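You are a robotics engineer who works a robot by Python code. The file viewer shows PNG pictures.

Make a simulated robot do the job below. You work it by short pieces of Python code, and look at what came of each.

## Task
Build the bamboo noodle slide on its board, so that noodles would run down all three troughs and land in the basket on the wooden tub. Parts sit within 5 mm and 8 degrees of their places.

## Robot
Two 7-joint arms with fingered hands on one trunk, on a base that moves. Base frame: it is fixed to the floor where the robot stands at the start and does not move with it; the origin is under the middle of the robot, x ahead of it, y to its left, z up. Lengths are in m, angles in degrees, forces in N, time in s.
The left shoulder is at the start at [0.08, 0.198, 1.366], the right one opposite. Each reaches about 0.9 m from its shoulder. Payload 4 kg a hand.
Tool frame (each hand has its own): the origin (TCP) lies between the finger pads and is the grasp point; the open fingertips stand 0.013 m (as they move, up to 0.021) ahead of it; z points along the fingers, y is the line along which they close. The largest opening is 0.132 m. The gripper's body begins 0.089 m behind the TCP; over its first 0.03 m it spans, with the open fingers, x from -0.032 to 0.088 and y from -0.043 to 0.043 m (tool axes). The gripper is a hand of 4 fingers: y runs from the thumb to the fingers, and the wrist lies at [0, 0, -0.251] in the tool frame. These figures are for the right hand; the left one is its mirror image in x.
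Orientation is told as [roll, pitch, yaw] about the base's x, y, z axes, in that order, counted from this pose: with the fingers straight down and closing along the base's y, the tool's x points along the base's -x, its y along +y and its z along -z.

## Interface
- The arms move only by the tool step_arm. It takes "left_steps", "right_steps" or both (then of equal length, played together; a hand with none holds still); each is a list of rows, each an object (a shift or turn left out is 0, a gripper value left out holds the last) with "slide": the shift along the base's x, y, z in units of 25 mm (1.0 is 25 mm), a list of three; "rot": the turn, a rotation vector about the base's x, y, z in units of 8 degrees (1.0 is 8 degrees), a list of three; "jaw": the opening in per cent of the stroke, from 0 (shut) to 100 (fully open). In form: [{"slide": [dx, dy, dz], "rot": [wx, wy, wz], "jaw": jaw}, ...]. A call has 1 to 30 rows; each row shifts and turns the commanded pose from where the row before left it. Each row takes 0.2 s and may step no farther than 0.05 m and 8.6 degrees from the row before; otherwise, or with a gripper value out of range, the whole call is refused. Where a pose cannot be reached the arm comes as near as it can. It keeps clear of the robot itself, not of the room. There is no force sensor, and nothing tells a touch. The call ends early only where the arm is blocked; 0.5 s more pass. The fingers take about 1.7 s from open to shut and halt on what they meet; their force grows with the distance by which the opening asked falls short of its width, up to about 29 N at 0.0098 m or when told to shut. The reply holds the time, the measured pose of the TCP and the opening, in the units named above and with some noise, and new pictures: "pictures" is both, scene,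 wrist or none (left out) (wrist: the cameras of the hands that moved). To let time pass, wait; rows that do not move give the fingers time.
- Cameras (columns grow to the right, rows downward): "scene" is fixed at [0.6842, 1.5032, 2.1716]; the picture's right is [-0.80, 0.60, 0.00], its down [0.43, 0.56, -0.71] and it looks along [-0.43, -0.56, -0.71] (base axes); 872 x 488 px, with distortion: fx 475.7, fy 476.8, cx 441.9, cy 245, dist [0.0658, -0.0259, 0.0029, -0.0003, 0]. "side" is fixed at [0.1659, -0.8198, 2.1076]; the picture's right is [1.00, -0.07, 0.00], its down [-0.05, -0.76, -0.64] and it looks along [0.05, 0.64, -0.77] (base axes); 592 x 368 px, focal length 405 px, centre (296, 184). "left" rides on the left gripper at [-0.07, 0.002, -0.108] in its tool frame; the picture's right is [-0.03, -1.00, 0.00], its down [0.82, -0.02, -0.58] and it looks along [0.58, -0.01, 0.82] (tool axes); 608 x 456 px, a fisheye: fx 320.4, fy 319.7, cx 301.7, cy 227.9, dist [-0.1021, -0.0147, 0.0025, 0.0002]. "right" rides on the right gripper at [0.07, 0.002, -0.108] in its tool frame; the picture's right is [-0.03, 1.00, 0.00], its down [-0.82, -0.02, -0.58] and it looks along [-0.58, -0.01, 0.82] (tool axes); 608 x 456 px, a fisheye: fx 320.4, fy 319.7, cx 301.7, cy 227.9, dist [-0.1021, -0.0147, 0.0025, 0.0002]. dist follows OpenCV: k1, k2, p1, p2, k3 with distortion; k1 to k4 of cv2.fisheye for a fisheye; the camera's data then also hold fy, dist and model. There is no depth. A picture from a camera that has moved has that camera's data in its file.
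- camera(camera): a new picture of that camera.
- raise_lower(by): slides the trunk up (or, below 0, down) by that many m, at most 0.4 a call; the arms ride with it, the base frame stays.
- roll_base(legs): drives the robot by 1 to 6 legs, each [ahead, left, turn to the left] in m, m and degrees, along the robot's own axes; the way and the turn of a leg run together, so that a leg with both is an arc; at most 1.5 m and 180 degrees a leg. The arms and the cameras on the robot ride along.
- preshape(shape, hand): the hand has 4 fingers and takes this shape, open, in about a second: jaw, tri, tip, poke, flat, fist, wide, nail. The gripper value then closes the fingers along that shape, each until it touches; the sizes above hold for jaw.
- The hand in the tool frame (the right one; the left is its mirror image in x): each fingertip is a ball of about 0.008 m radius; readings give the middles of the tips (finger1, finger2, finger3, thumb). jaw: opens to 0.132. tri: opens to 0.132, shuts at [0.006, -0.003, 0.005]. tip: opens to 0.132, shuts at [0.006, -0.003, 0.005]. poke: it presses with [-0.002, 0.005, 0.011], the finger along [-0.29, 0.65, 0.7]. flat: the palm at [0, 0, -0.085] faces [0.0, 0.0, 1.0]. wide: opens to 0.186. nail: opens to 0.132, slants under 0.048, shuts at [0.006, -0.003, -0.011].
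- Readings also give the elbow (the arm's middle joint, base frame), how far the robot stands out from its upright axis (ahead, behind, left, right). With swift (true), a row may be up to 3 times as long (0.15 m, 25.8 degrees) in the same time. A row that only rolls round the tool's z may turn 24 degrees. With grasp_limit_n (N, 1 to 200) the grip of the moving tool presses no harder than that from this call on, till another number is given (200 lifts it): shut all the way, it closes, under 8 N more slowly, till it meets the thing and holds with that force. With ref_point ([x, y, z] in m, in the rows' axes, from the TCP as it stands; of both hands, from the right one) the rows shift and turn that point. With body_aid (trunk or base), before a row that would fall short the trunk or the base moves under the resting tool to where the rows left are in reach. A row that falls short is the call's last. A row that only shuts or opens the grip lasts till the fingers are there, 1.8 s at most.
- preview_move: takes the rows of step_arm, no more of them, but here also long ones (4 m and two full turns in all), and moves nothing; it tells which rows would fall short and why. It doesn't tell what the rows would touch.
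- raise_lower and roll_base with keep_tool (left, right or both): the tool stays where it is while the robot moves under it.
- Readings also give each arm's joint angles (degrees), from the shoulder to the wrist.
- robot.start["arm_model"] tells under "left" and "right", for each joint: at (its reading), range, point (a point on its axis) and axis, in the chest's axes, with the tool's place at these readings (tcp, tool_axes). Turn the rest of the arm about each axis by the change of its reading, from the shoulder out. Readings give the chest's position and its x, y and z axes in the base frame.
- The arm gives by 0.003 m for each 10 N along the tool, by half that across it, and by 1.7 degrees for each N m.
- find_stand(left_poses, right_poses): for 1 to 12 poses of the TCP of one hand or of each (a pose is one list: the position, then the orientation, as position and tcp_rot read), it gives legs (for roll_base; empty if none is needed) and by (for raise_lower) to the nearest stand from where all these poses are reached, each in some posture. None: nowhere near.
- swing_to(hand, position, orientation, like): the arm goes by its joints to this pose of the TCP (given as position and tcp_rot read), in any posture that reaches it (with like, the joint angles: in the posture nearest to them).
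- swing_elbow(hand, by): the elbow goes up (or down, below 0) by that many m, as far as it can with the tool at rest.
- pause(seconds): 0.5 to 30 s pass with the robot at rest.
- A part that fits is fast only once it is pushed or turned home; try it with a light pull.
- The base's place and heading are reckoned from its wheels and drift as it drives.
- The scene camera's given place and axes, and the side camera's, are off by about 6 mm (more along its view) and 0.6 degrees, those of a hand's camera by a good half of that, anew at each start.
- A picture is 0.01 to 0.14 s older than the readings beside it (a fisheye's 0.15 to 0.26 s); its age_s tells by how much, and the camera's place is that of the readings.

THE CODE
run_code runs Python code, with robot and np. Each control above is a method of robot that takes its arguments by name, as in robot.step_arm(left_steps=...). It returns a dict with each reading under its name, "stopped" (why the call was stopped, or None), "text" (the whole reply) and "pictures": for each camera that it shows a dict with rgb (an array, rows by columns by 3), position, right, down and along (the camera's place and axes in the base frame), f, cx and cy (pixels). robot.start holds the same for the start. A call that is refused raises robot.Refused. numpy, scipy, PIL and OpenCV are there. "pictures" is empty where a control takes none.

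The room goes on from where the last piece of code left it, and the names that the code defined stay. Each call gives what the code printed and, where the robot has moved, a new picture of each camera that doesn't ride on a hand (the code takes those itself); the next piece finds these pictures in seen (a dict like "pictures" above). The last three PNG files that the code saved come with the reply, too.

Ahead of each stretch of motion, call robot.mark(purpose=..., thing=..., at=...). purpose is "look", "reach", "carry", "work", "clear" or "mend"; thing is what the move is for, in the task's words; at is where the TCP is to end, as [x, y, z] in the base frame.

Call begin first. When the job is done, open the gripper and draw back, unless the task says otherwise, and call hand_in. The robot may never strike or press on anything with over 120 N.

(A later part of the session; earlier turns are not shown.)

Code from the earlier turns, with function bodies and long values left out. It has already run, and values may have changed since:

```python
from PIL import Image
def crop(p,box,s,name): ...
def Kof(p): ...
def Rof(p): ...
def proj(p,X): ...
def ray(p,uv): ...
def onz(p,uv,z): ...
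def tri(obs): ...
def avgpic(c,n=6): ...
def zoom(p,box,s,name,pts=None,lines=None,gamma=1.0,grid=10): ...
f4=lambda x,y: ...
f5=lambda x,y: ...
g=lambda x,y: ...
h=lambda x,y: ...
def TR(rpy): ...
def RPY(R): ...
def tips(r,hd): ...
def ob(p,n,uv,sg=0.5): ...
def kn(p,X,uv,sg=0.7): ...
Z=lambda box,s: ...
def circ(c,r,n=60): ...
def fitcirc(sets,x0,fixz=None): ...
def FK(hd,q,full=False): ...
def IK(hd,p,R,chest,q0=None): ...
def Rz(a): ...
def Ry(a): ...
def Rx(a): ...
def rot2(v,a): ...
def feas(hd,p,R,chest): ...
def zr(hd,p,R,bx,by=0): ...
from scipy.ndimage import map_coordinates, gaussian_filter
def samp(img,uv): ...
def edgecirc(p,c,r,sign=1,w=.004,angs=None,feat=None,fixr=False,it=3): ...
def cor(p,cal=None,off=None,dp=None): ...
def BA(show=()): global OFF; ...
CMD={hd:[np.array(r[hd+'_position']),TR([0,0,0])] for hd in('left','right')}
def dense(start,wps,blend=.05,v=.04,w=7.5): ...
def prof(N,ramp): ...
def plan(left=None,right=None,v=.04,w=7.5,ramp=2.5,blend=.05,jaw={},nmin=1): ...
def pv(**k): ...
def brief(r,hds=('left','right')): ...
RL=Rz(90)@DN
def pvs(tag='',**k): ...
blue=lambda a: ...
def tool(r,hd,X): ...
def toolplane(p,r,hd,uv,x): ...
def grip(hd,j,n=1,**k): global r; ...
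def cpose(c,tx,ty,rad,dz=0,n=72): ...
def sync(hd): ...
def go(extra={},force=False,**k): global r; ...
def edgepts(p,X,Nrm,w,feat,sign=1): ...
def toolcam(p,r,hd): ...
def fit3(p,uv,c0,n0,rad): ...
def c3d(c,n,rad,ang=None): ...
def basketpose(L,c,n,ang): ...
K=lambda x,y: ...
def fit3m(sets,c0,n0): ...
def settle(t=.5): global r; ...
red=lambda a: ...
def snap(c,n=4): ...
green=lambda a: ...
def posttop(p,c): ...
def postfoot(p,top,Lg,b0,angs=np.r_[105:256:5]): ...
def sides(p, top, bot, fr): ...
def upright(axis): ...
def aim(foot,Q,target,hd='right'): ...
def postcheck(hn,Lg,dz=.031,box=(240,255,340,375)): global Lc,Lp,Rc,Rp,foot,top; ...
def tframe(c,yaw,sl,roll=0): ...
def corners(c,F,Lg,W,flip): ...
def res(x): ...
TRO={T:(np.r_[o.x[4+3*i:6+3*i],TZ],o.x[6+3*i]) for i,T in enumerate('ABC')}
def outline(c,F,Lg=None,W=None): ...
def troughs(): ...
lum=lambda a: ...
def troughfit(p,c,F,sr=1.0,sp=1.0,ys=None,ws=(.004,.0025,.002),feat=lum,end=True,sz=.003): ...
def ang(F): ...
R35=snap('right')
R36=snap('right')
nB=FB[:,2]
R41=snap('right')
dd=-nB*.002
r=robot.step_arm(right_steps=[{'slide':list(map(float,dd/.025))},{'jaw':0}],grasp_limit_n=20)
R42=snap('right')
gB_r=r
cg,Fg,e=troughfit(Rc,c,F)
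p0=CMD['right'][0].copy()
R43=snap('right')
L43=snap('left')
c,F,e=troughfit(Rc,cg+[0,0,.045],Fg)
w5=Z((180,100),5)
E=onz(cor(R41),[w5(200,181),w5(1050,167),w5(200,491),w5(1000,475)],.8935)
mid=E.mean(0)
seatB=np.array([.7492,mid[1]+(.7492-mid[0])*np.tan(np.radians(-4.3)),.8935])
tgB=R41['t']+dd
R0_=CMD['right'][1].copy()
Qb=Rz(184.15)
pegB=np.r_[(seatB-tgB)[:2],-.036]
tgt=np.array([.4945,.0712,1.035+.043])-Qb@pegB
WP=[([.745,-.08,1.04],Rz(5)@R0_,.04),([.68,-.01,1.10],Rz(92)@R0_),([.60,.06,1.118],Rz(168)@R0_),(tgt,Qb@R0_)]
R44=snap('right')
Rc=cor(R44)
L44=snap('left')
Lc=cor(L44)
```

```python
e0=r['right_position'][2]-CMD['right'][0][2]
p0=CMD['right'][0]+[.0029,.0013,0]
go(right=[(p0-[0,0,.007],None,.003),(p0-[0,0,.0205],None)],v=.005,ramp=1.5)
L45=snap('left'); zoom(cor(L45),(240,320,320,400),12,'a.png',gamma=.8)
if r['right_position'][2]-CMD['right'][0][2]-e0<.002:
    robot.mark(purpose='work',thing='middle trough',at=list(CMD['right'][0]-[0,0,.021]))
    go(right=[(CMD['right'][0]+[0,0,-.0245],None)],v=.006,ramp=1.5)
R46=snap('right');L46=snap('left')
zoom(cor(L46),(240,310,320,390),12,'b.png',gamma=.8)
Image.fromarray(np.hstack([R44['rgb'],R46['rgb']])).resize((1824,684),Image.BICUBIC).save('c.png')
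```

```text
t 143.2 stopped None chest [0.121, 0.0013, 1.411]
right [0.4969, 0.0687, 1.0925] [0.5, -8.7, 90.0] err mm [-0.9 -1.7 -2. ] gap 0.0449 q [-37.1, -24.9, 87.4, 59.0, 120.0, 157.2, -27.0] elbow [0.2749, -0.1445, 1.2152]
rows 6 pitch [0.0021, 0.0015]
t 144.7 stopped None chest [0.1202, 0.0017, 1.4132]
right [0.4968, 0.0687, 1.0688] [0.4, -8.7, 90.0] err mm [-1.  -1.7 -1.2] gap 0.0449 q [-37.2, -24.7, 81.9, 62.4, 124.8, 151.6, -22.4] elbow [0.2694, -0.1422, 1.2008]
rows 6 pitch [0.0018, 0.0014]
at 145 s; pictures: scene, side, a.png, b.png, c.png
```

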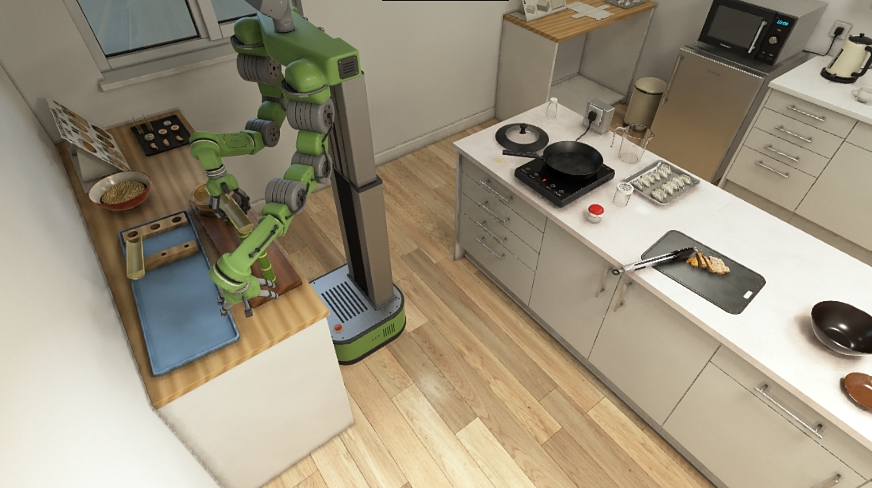

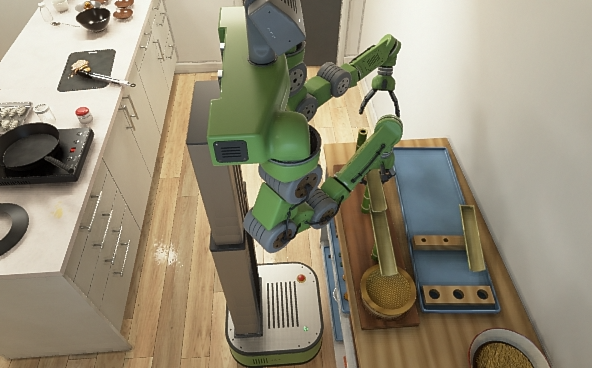

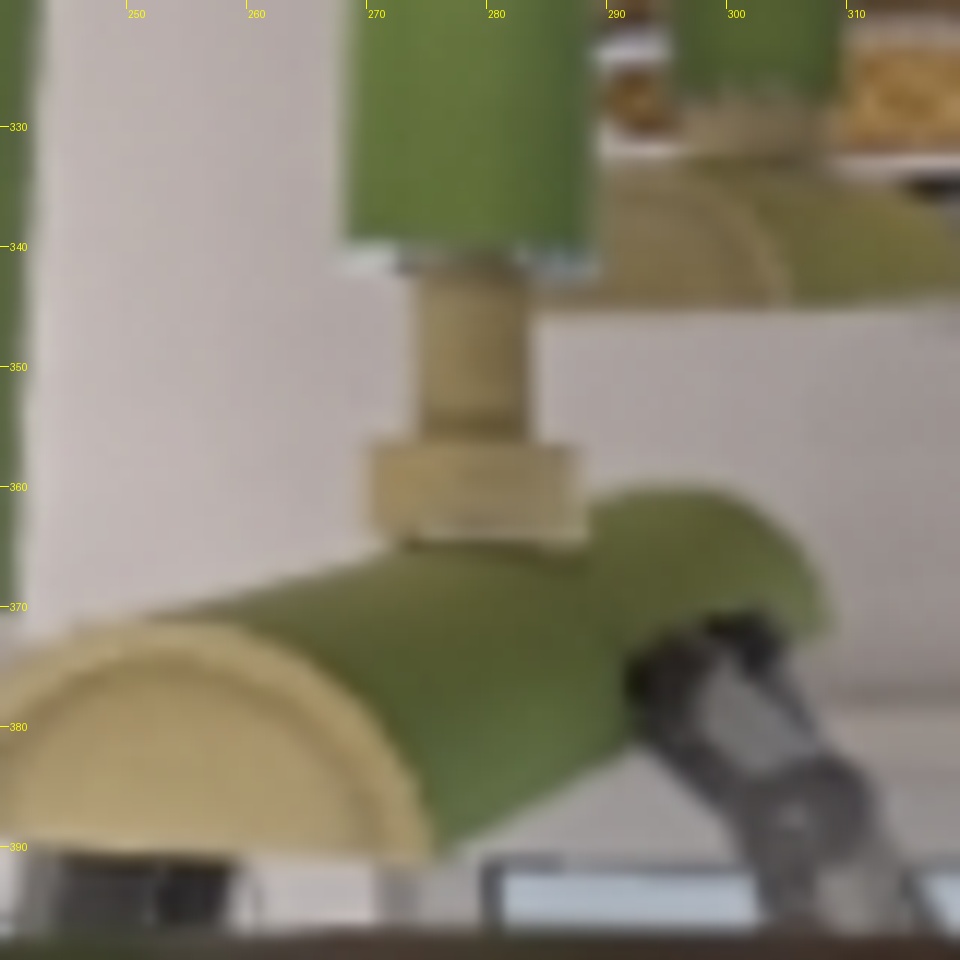

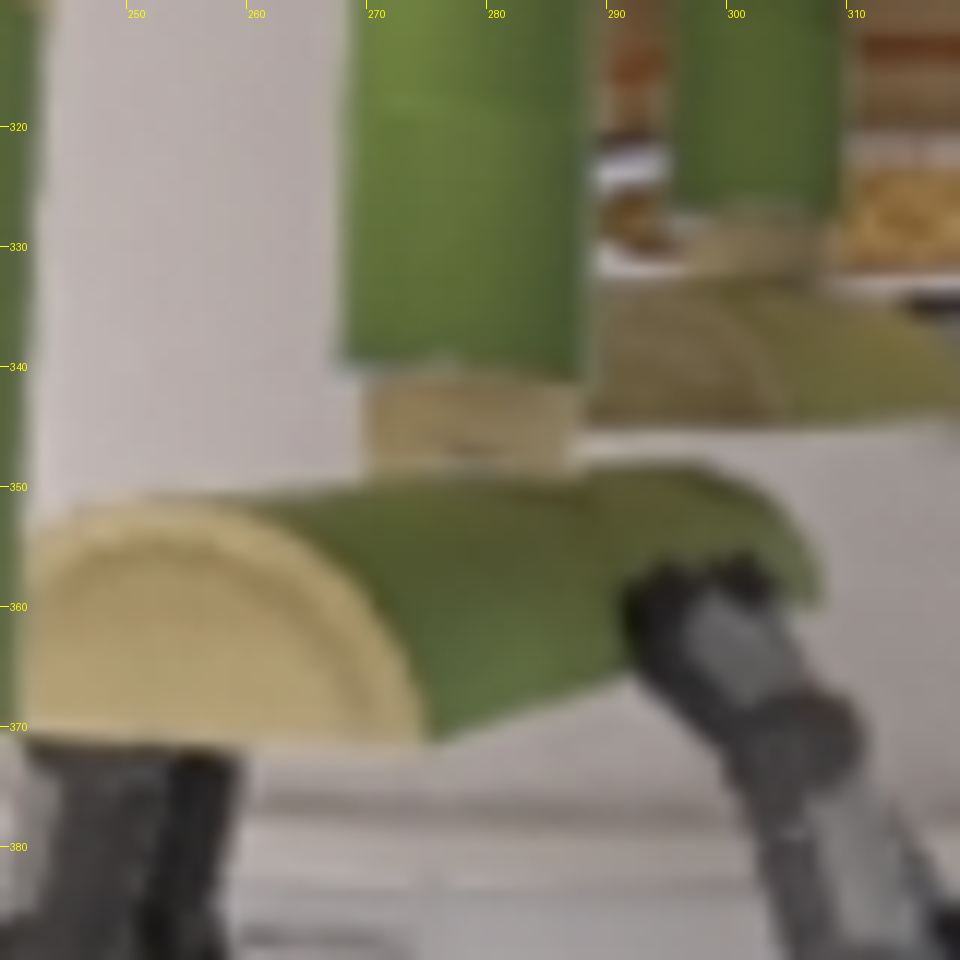

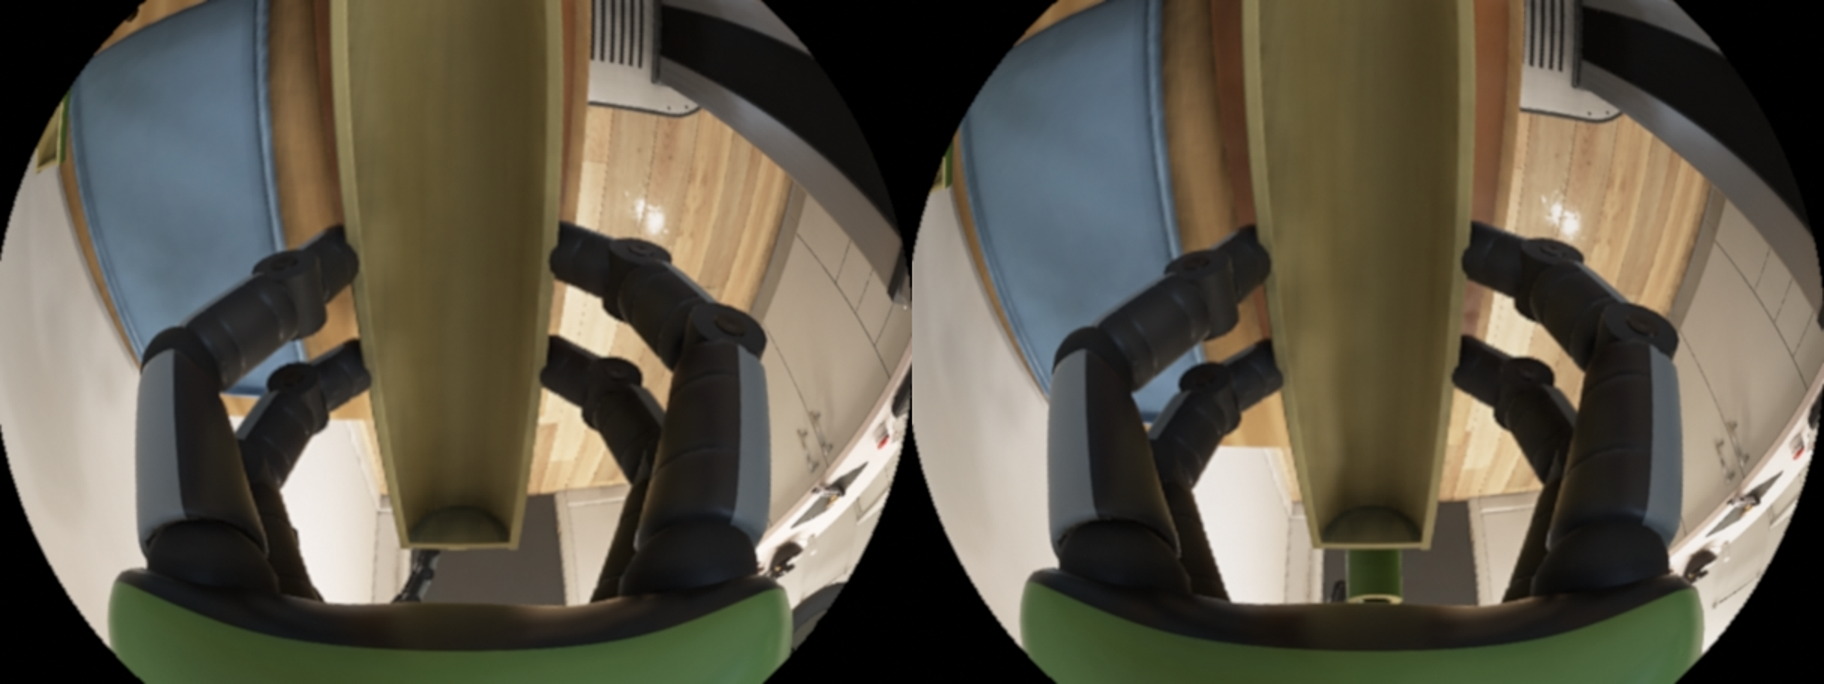

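```python
go(right=[(CMD['right'][0]+[0,0,-.0025],None)],v=.003,ramp=1)
p0=CMD['right'][0].copy(); Rn=CMD['right'][1].copy()
robot.mark(purpose='clear',thing='middle trough',at=list(p0+[0,-.006,.046]))
grip('right',47)
cC,yC=TRO['C']; cC=cC+[.0015,0,-.001]; FC=tframe(cC,-4.3,9.0); RC=FC@Ry(-7)@RL; zC=RC[:,2]
gC=cC+FC@[0,.003,0]+.003*zC
robot.mark(purpose='reach',thing='top trough',at=list(gC))
hov=gC-.04*zC
go(right=[(p0+[0,-.006,.047],Rn,.012),([.62,.03,1.115],Rn,.1),(hov+[0,0,.09],RC)],v=.035,ramp=2)
r=robot.raise_lower(by=-0.09)
for hd in CMD: CMD[hd][0]=CMD[hd][0]-[0,0,.09]
settle(); brief(r)
R47=snap('right');Rc=cor(R47)
c,F,e=troughfit(Rc,cC,FC,sr=.3); print(c,ang(F),e,'in tool',tool(r,'right',c))
zoom(Rc,(0,0,608,456),2,'a.png',lines=[outline(c,F)],gamma=.8,grid=50)
```

```text
t 145.4 stopped None chest [0.1195, 0.0021, 1.4136]
right [0.4961, 0.0686, 1.0693] [-0.1, -9.2, 90.1] err mm [-1.7 -1.8  1.8] gap 0.0449 q [-37.2, -24.9, 81.2, 63.5, 125.4, 150.9, -21.9] elbow [0.2699, -0.1419, 1.1981]
rows 2 pitch [0.0012, 0.0012]
t 146.6 stopped None chest [0.1213, 0.0029, 1.4127]
right [0.4971, 0.0696, 1.0652] [0.1, -9.1, 90.1] err mm [-0.7 -0.8 -2.3] gap 0.0608 q [-37.1, -24.8, 80.5, 63.8, 125.8, 150.5, -21.6] elbow [0.2702, -0.142, 1.1953]
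[[ 0.0173  0.0374  0.0058]
 [-0.0178  0.0383  0.0049]
 [-0.0174 -0.0392  0.0039]
 [ 0.0188 -0.0389  0.0056]]
t 149.9 stopped None chest [0.1219, 0.001, 1.4193]
right [0.8228, -0.1022, 1.0562] [-6.6, -8.9, 85.9] err mm [ 0.6  0.3 -1.6] gap 0.0612 q [-5.4, 42.0, 32.1, 26.6, 150.6, 113.0, -26.1] elbow [0.4819, -0.1683, 1.2827]
rows 14 pitch [0.0033, 0.0012]
t 152.0 stopped None chest [0.1216, 0.0026, 1.3337]
left [0.5997, 0.4407, 0.9514] [-0.3, 24.7, 77.8] err mm [-0.3  0.7  1.4] gap 0.1319 q [39.4, 22.2, 58.1, 15.8, 132.6, 153.0, -111.4] elbow [0.3815, 0.3445, 1.1855]
right [0.8225, -0.1039, 0.9659] [-6.6, -8.9, 85.9] err mm [ 0.3 -1.4 -1.9] gap 0.0612 q [-5.5, 42.1, 30.7, 27.9, 150.7, 112.8, -26.0] elbow [0.4821, -0.1709, 1.1967]
[ 0.8266 -0.0984  0.9315] [-4.9   6.95  0.16] 0.5795997984247362 in tool [[-0.0004  0.0003  0.0351]]
at 152 s; pictures: scene, side, a.png
```

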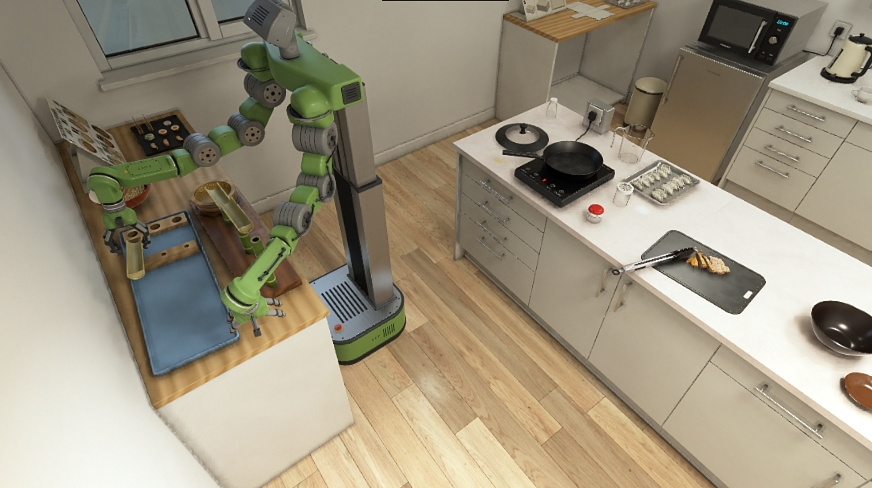

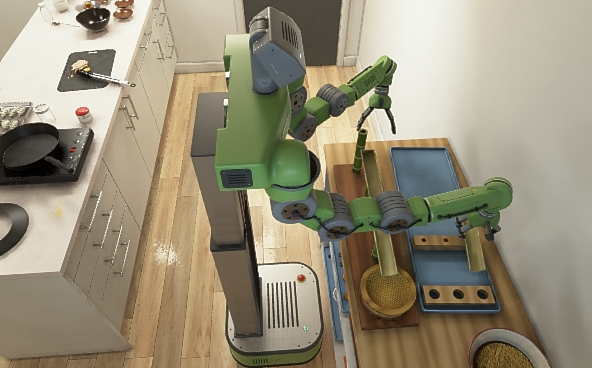

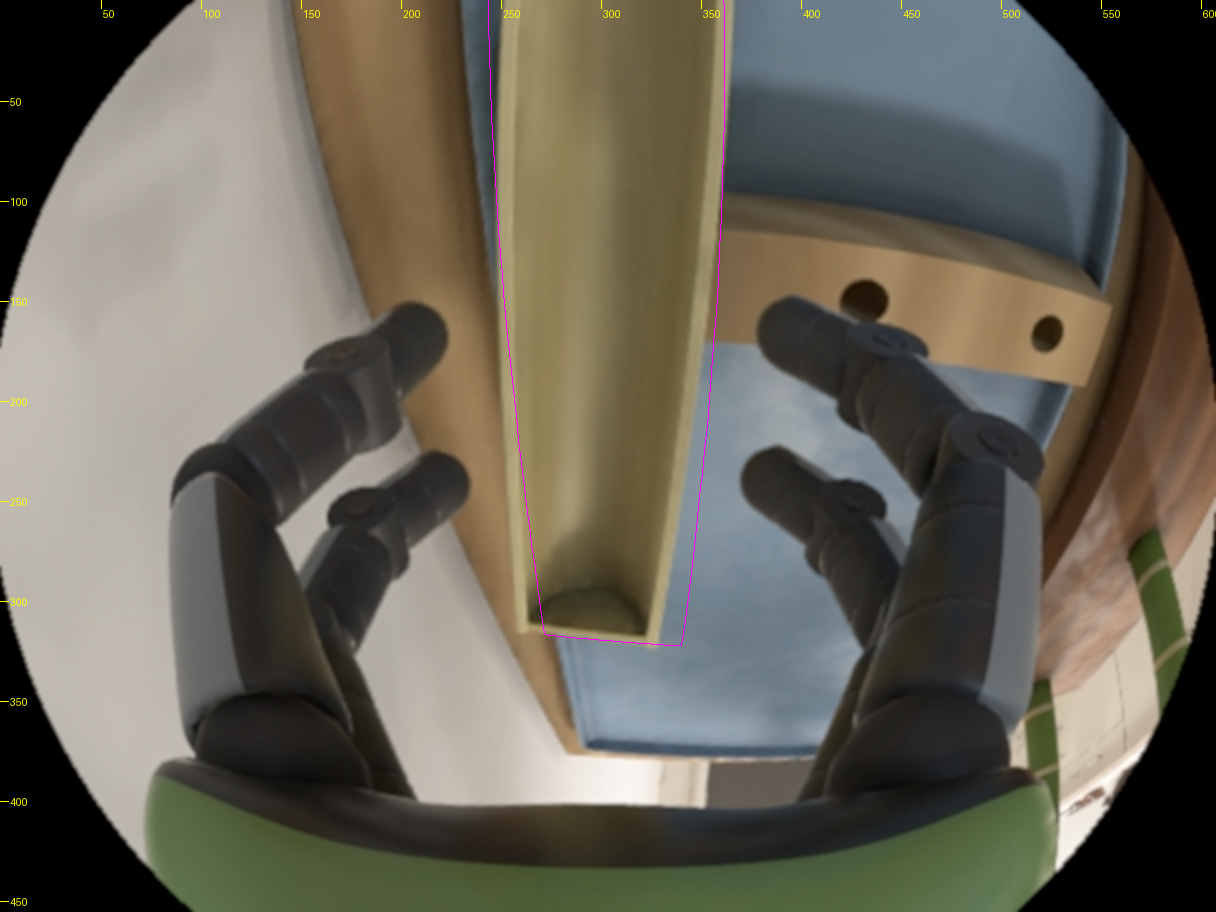

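```python
c,F,e=troughfit(Rc,cC,tframe(cC,-8.6,9.0),sr=.3); print(c,ang(F),e,'in tool',tool(r,'right',c))
zoom(Rc,(200,0,560,340),3,'a.png',lines=[outline(c,F)],gamma=.8,grid=20)
for g_ in([.672,-.0835,.8935],[.7493,-.0895,.8935]): print(edgecirc(Rc,g_,.008,w=.004,angs=np.r_[150:390:6])[:3])
MT=[outline(np.array([.4958,-.1335,1.011]),tframe(0,0,9)),outline(np.array([.496,.067,1.072]),tframe(0,0,9))]
zoom(cor(snap('side')),(340,120,440,330),6,'b.png',lines=MT,gamma=.8); zoom(cor(snap('scene')),(185,165,295,295),9,'c.png',lines=MT,gamma=.8)
```

```text
[ 0.8287 -0.1024  0.9302] [-8.08  8.72 -0.07] 0.08445360629615876 in tool [[ 0.0036 -0.0019  0.036 ]]
(array([ 0.674 , -0.0854,  0.8935]), np.float64(0.007739465722645134), 0.11072720146801038)
(array([ 0.7516, -0.0912,  0.8935]), np.float64(0.008077325176229968), 0.09982808734484289)
at 152 s; pictures: a.png, b.png, c.png
```

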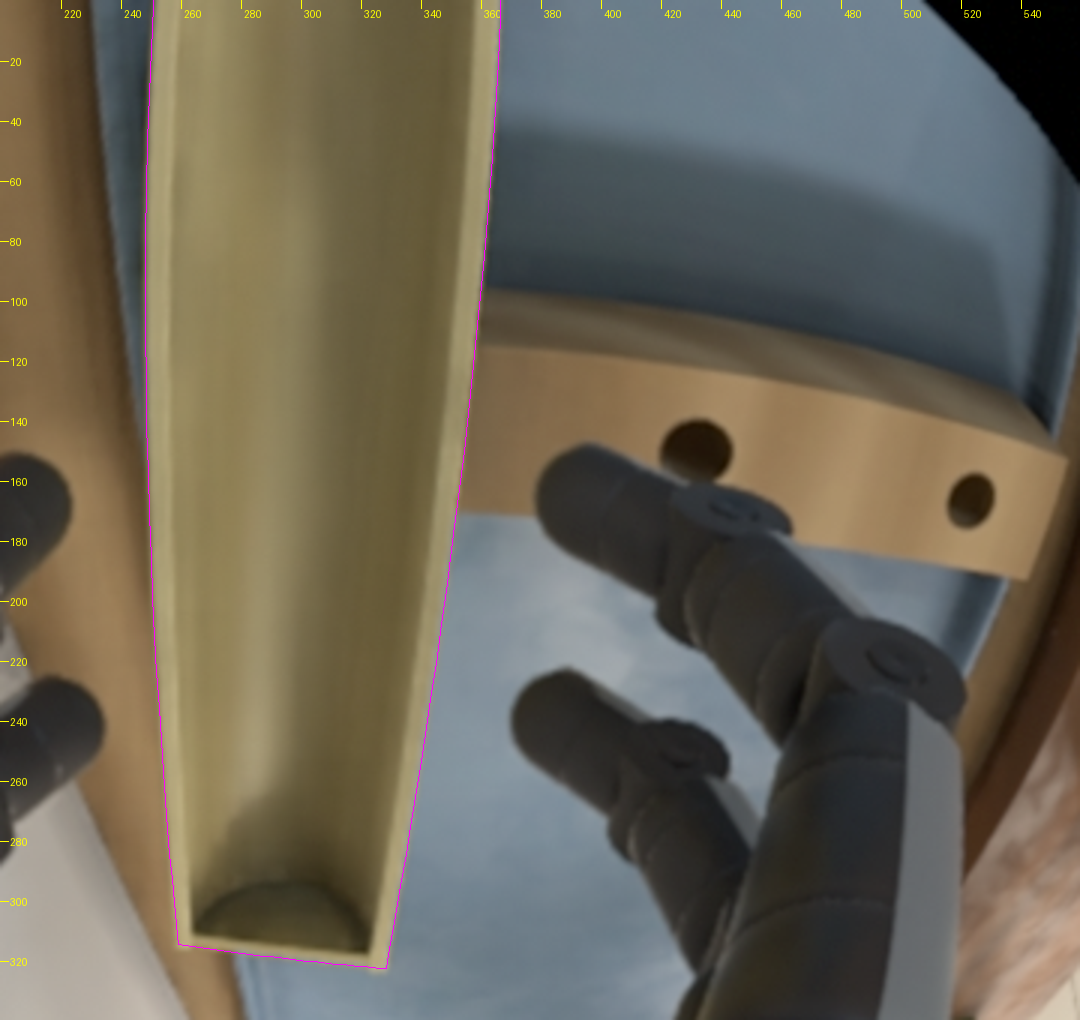

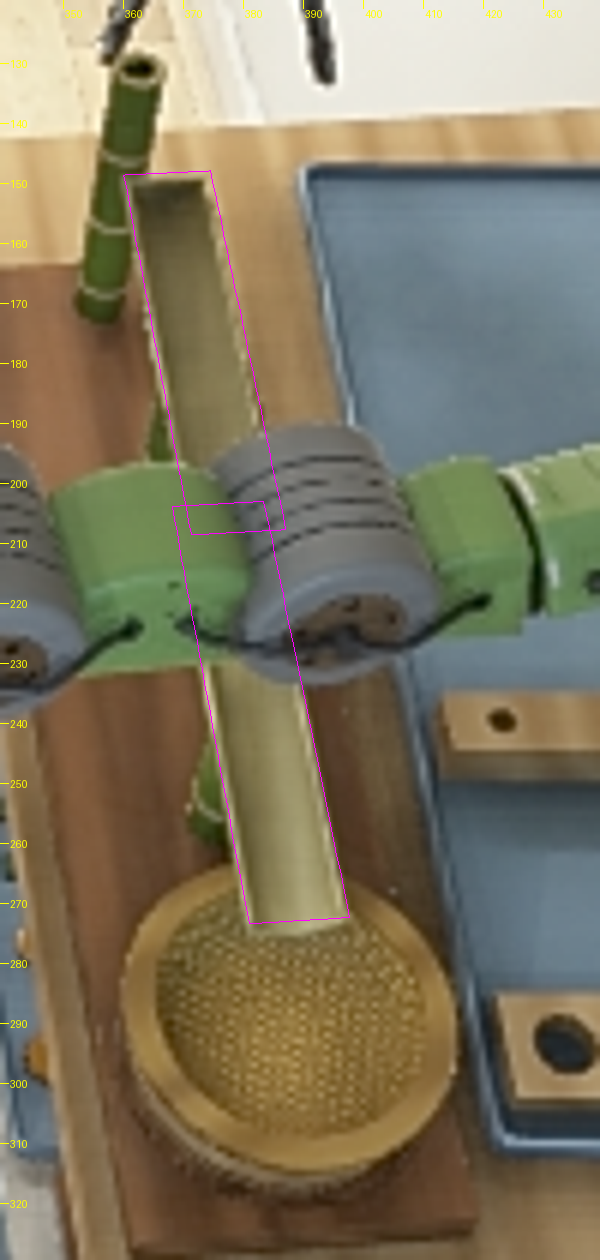

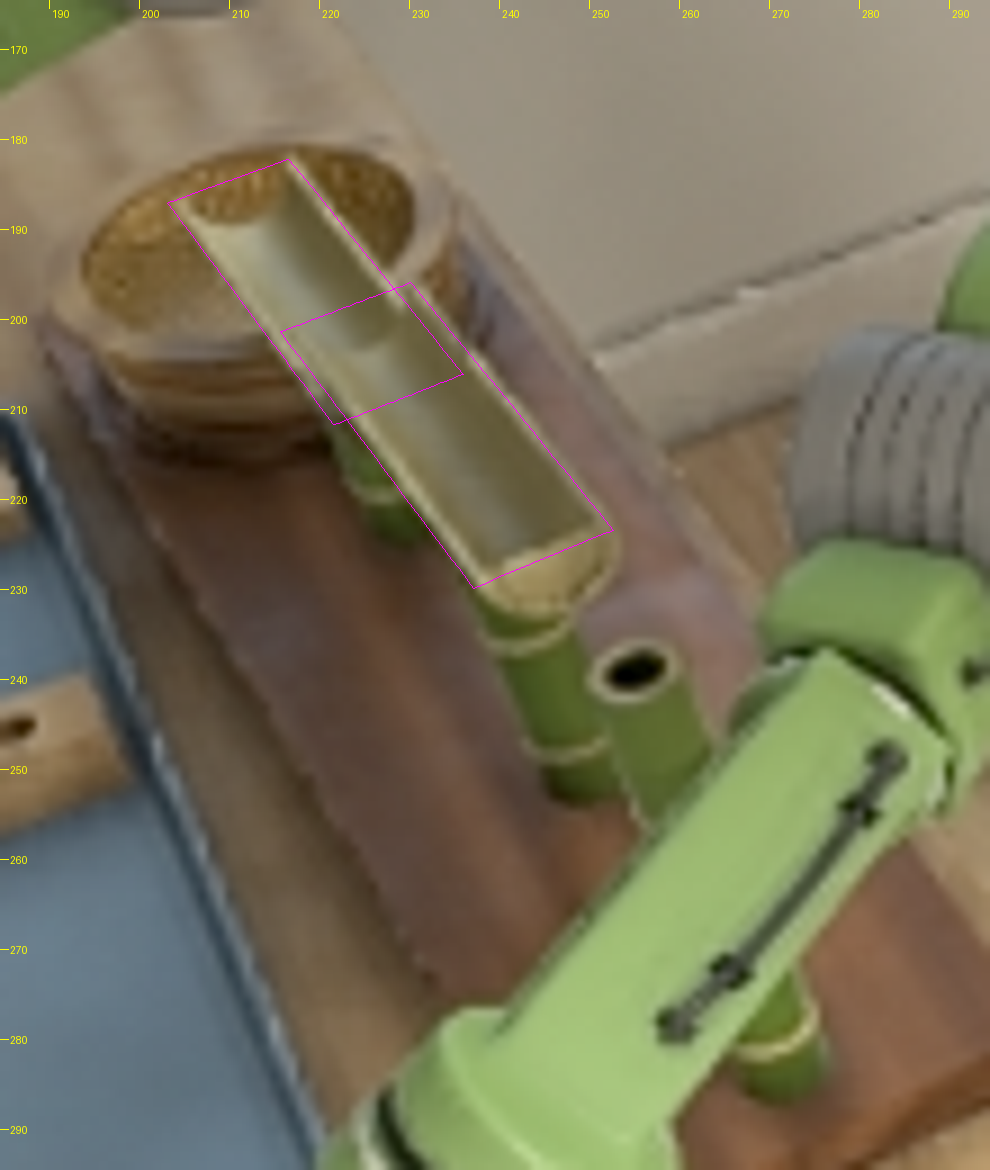

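```python
p=snap('right'); pc=cor(p)
c2,F2,e=troughfit(pc,c,F); print(c2,ang(F2),e, tool(r,'right',c2))
zoom(pc,(0,0,608,456),2,'a.png',lines=[outline(c2,F2)],grid=50)
R2=tframe(0,-8.1,9)@Ry(-7)@RL
print(RPY(R2))
Rm=TR(r['right_tcp_rot'])
# target: rim centre in tool (0.003,0,-0.003)
tgt=np.array([.003,0,-.003])
tcp_meas_target=c2-R2@tgt
off=CMD['right'][0]-np.array(r['right_position'])
print(tcp_meas_target,off)
```

```text
[ 0.8286 -0.1025  0.9302] [-8.08  8.71 -0.15] 0.08710622499691 [[ 0.0037 -0.0019  0.036 ]]
[-7.  -9.  81.9]
[ 0.8295 -0.0991  0.9277] [-0.0003  0.0014  0.0019]
at 152 s; pictures: a.png
```

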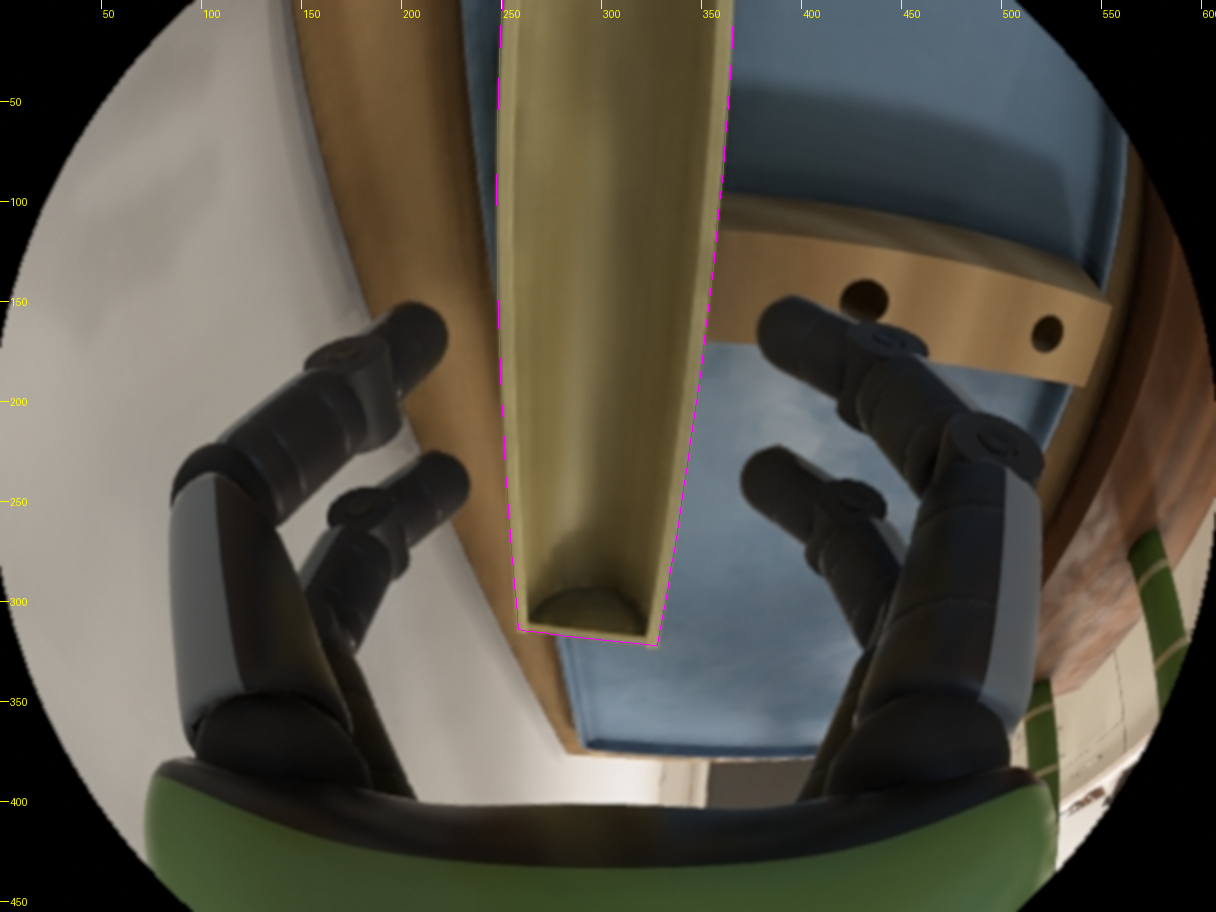

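```python
G=tcp_meas_target+off
robot.mark(purpose='reach',thing='top trough',at=[float(x) for x in G])
go(right=[(G,R2)],v=.015)
settle()
p=snap('right'); pc=cor(p)
c3,F3,e=troughfit(pc,c2,F2); print(c3,ang(F3),e, tool(r,'right',c3))
zoom(pc,(0,0,608,456),2,'a.png',lines=[outline(c3,F3)],grid=50)
```

```text
t 153.4 stopped None chest [0.1216, 0.0026, 1.3337]
right [0.8289, -0.0983, 0.9278] [-6.5, -8.7, 81.9] err mm [-0.2 -0.6 -1.8] gap 0.0612 q [-6.1, 45.6, 22.2, 27.1, 154.2, 104.0, -17.8] elbow [0.4869, -0.167, 1.1861]
rows 5 pitch [0.0034, 0.0012]
[ 0.8278 -0.0995  0.9313] [-8.05  8.86  0.03] 0.08427290128368639 [[ 0.0008  0.0006 -0.0033]]
at 154 s; pictures: scene, side, a.png
```

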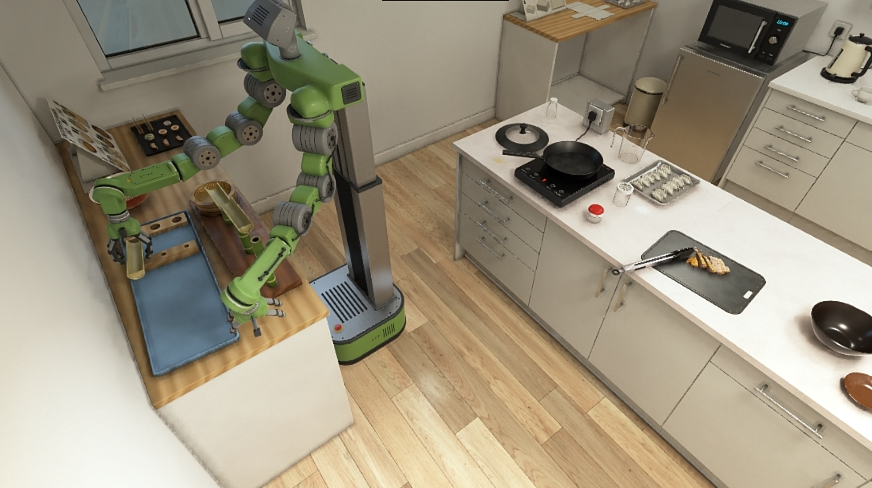

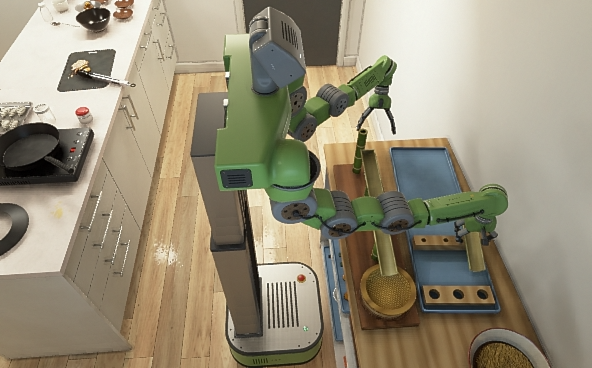

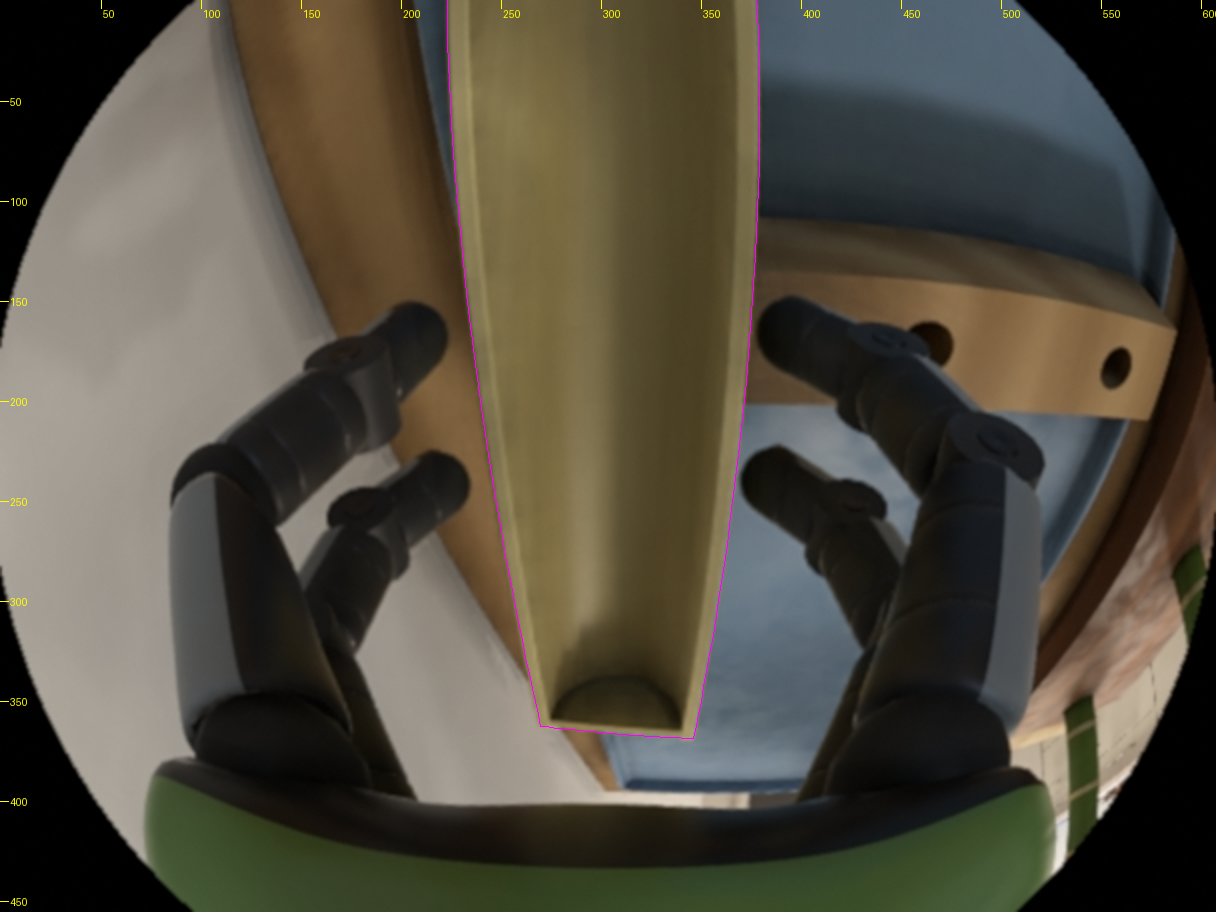

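```python
grip('right',0,grasp_limit_n=20)
settle()
p=snap('right'); pc=cor(p); Rg=pc
c4,F4,e=troughfit(pc,c3,F3); print(c4,ang(F4),e, tool(r,'right',c4))
brief(r,['right'])
zoom(pc,(0,0,608,456),2,'a.png',lines=[outline(c4,F4)],grid=50)
```

```text
t 155.4 stopped None chest [0.1213, 0.0026, 1.3337]
right [0.8285, -0.0983, 0.9279] [-6.6, -8.7, 81.9] err mm [-0.6 -0.6 -1.7] gap 0.0434 q [-6.1, 45.6, 22.2, 27.1, 154.2, 104.1, -17.9] elbow [0.4869, -0.167, 1.1861]
[[ 0.019   0.0297  0.0052]
 [-0.0171  0.029   0.0048]
 [-0.0176 -0.0285  0.0042]
 [ 0.0195 -0.0283  0.0041]]
[ 0.8271 -0.1001  0.9332] [-8.26  8.57  0.02] 0.12372575570387262 [[ 0.0011  0.0005 -0.0056]]
t 155.9 stopped None chest [0.1214, 0.0026, 1.3337]
right [0.8285, -0.0984, 0.9279] [-6.5, -8.7, 81.9] err mm [-0.6 -0.7 -1.7] gap 0.0434 q [-6.1, 45.7, 22.1, 27.0, 154.2, 104.1, -17.9] elbow [0.4866, -0.1658, 1.1876]
at 156 s; pictures: scene, side, a.png
```

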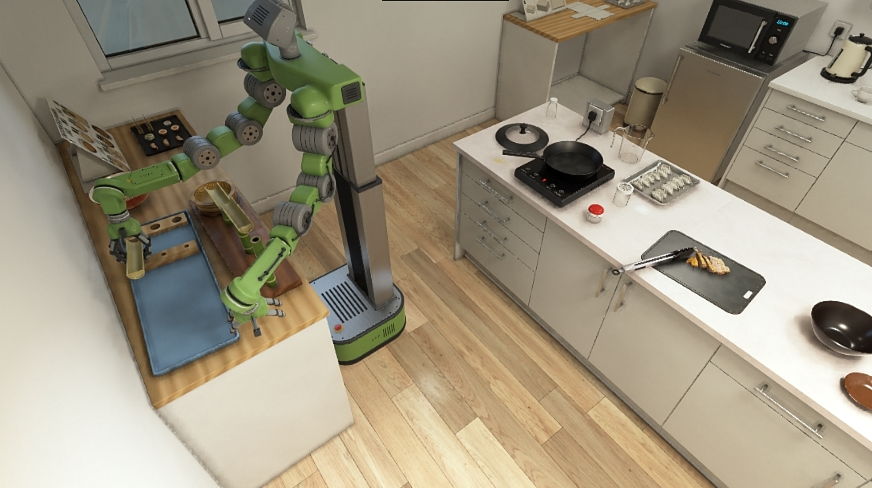

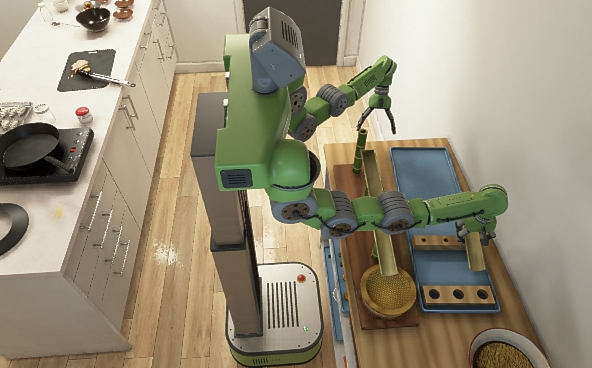

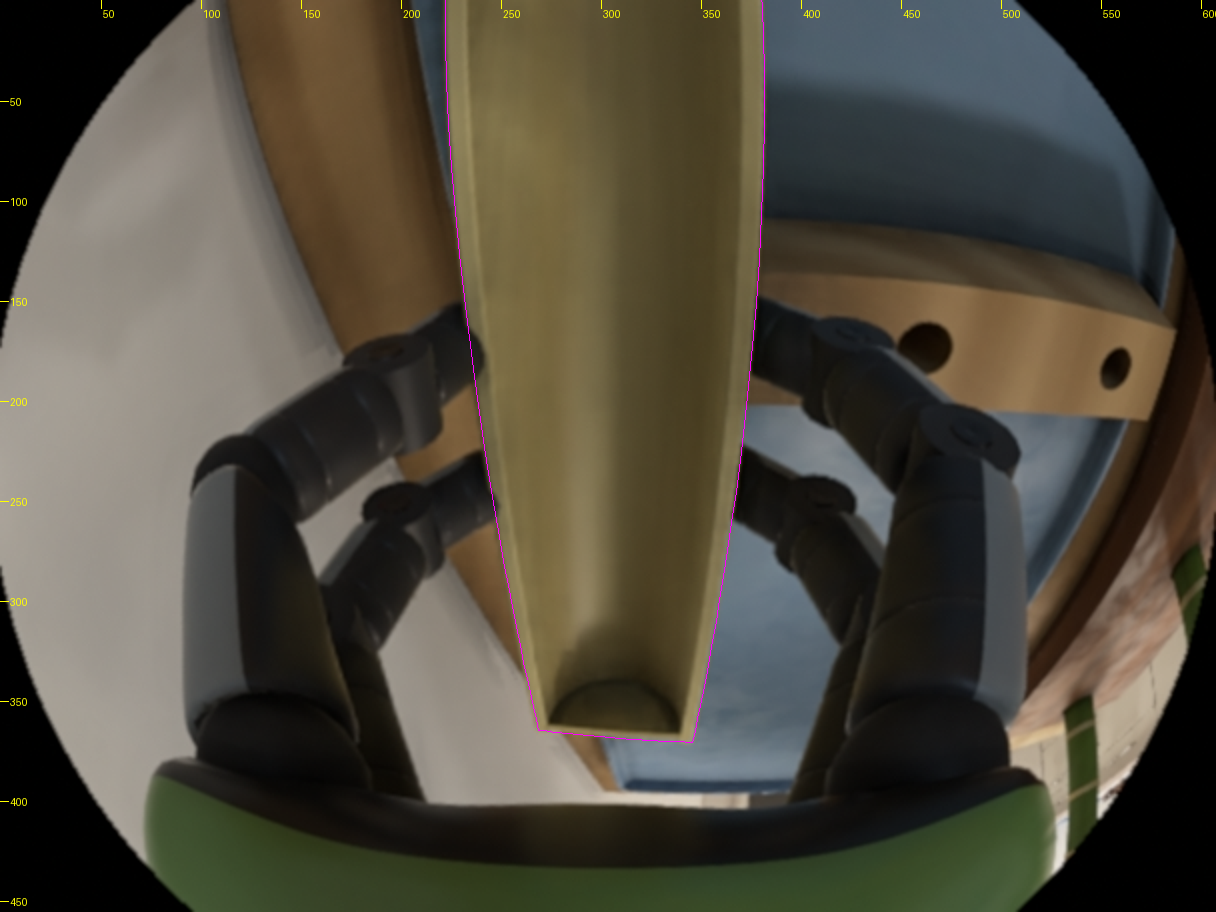

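```python
robot.mark(purpose='carry',thing='top trough',at=[0.494,0.272,1.135])
r=robot.raise_lower(by=0.09)
for hd in CMD: CMD[hd][0]=CMD[hd][0]+np.array([0,0,.09])
brief(r)
Tg=Rg['T']; tg=Rg['t']
p=snap('right'); pc=cor(p); Rl=pc
cg=pc['t']+pc['T']@(Tg.T@(c4-tg)); Fg=pc['T']@Tg.T@F4
c5,F5,e=troughfit(pc,cg,Fg); print(c5,ang(F5),e, tool(r,'right',c5))
zoom(pc,(0,0,608,456),2,'a.png',lines=[outline(c5,F5)],grid=50)
pl=cor(snap('left'))
zoom(pl,(0,0,608,456),2,'b.png',pts=[[.494,.272,1.097]],grid=50)
```

```text
t 157.5 stopped None chest [0.1221, 0.0026, 1.419]
left [0.6, 0.4406, 1.0415] [-0.3, 24.7, 77.8] err mm [0.  0.6 1.5] gap 0.1319 q [39.4, 22.2, 59.2, 14.8, 132.4, 153.3, -111.5] elbow [0.3775, 0.3444, 1.2749]
right [0.8292, -0.099, 1.0161] [-6.6, -8.8, 81.8] err mm [ 0.1 -1.3 -3.5] gap 0.0434 q [-6.1, 45.4, 23.7, 25.9, 154.1, 104.2, -17.9] elbow [0.4842, -0.166, 1.2751]
[ 0.8289 -0.0942  1.0213] [-8.28  8.17 -0.18] 0.11289169790365539 [[-0.0055  0.0004 -0.0045]]
at 158 s; pictures: scene, side, a.png, b.png
```

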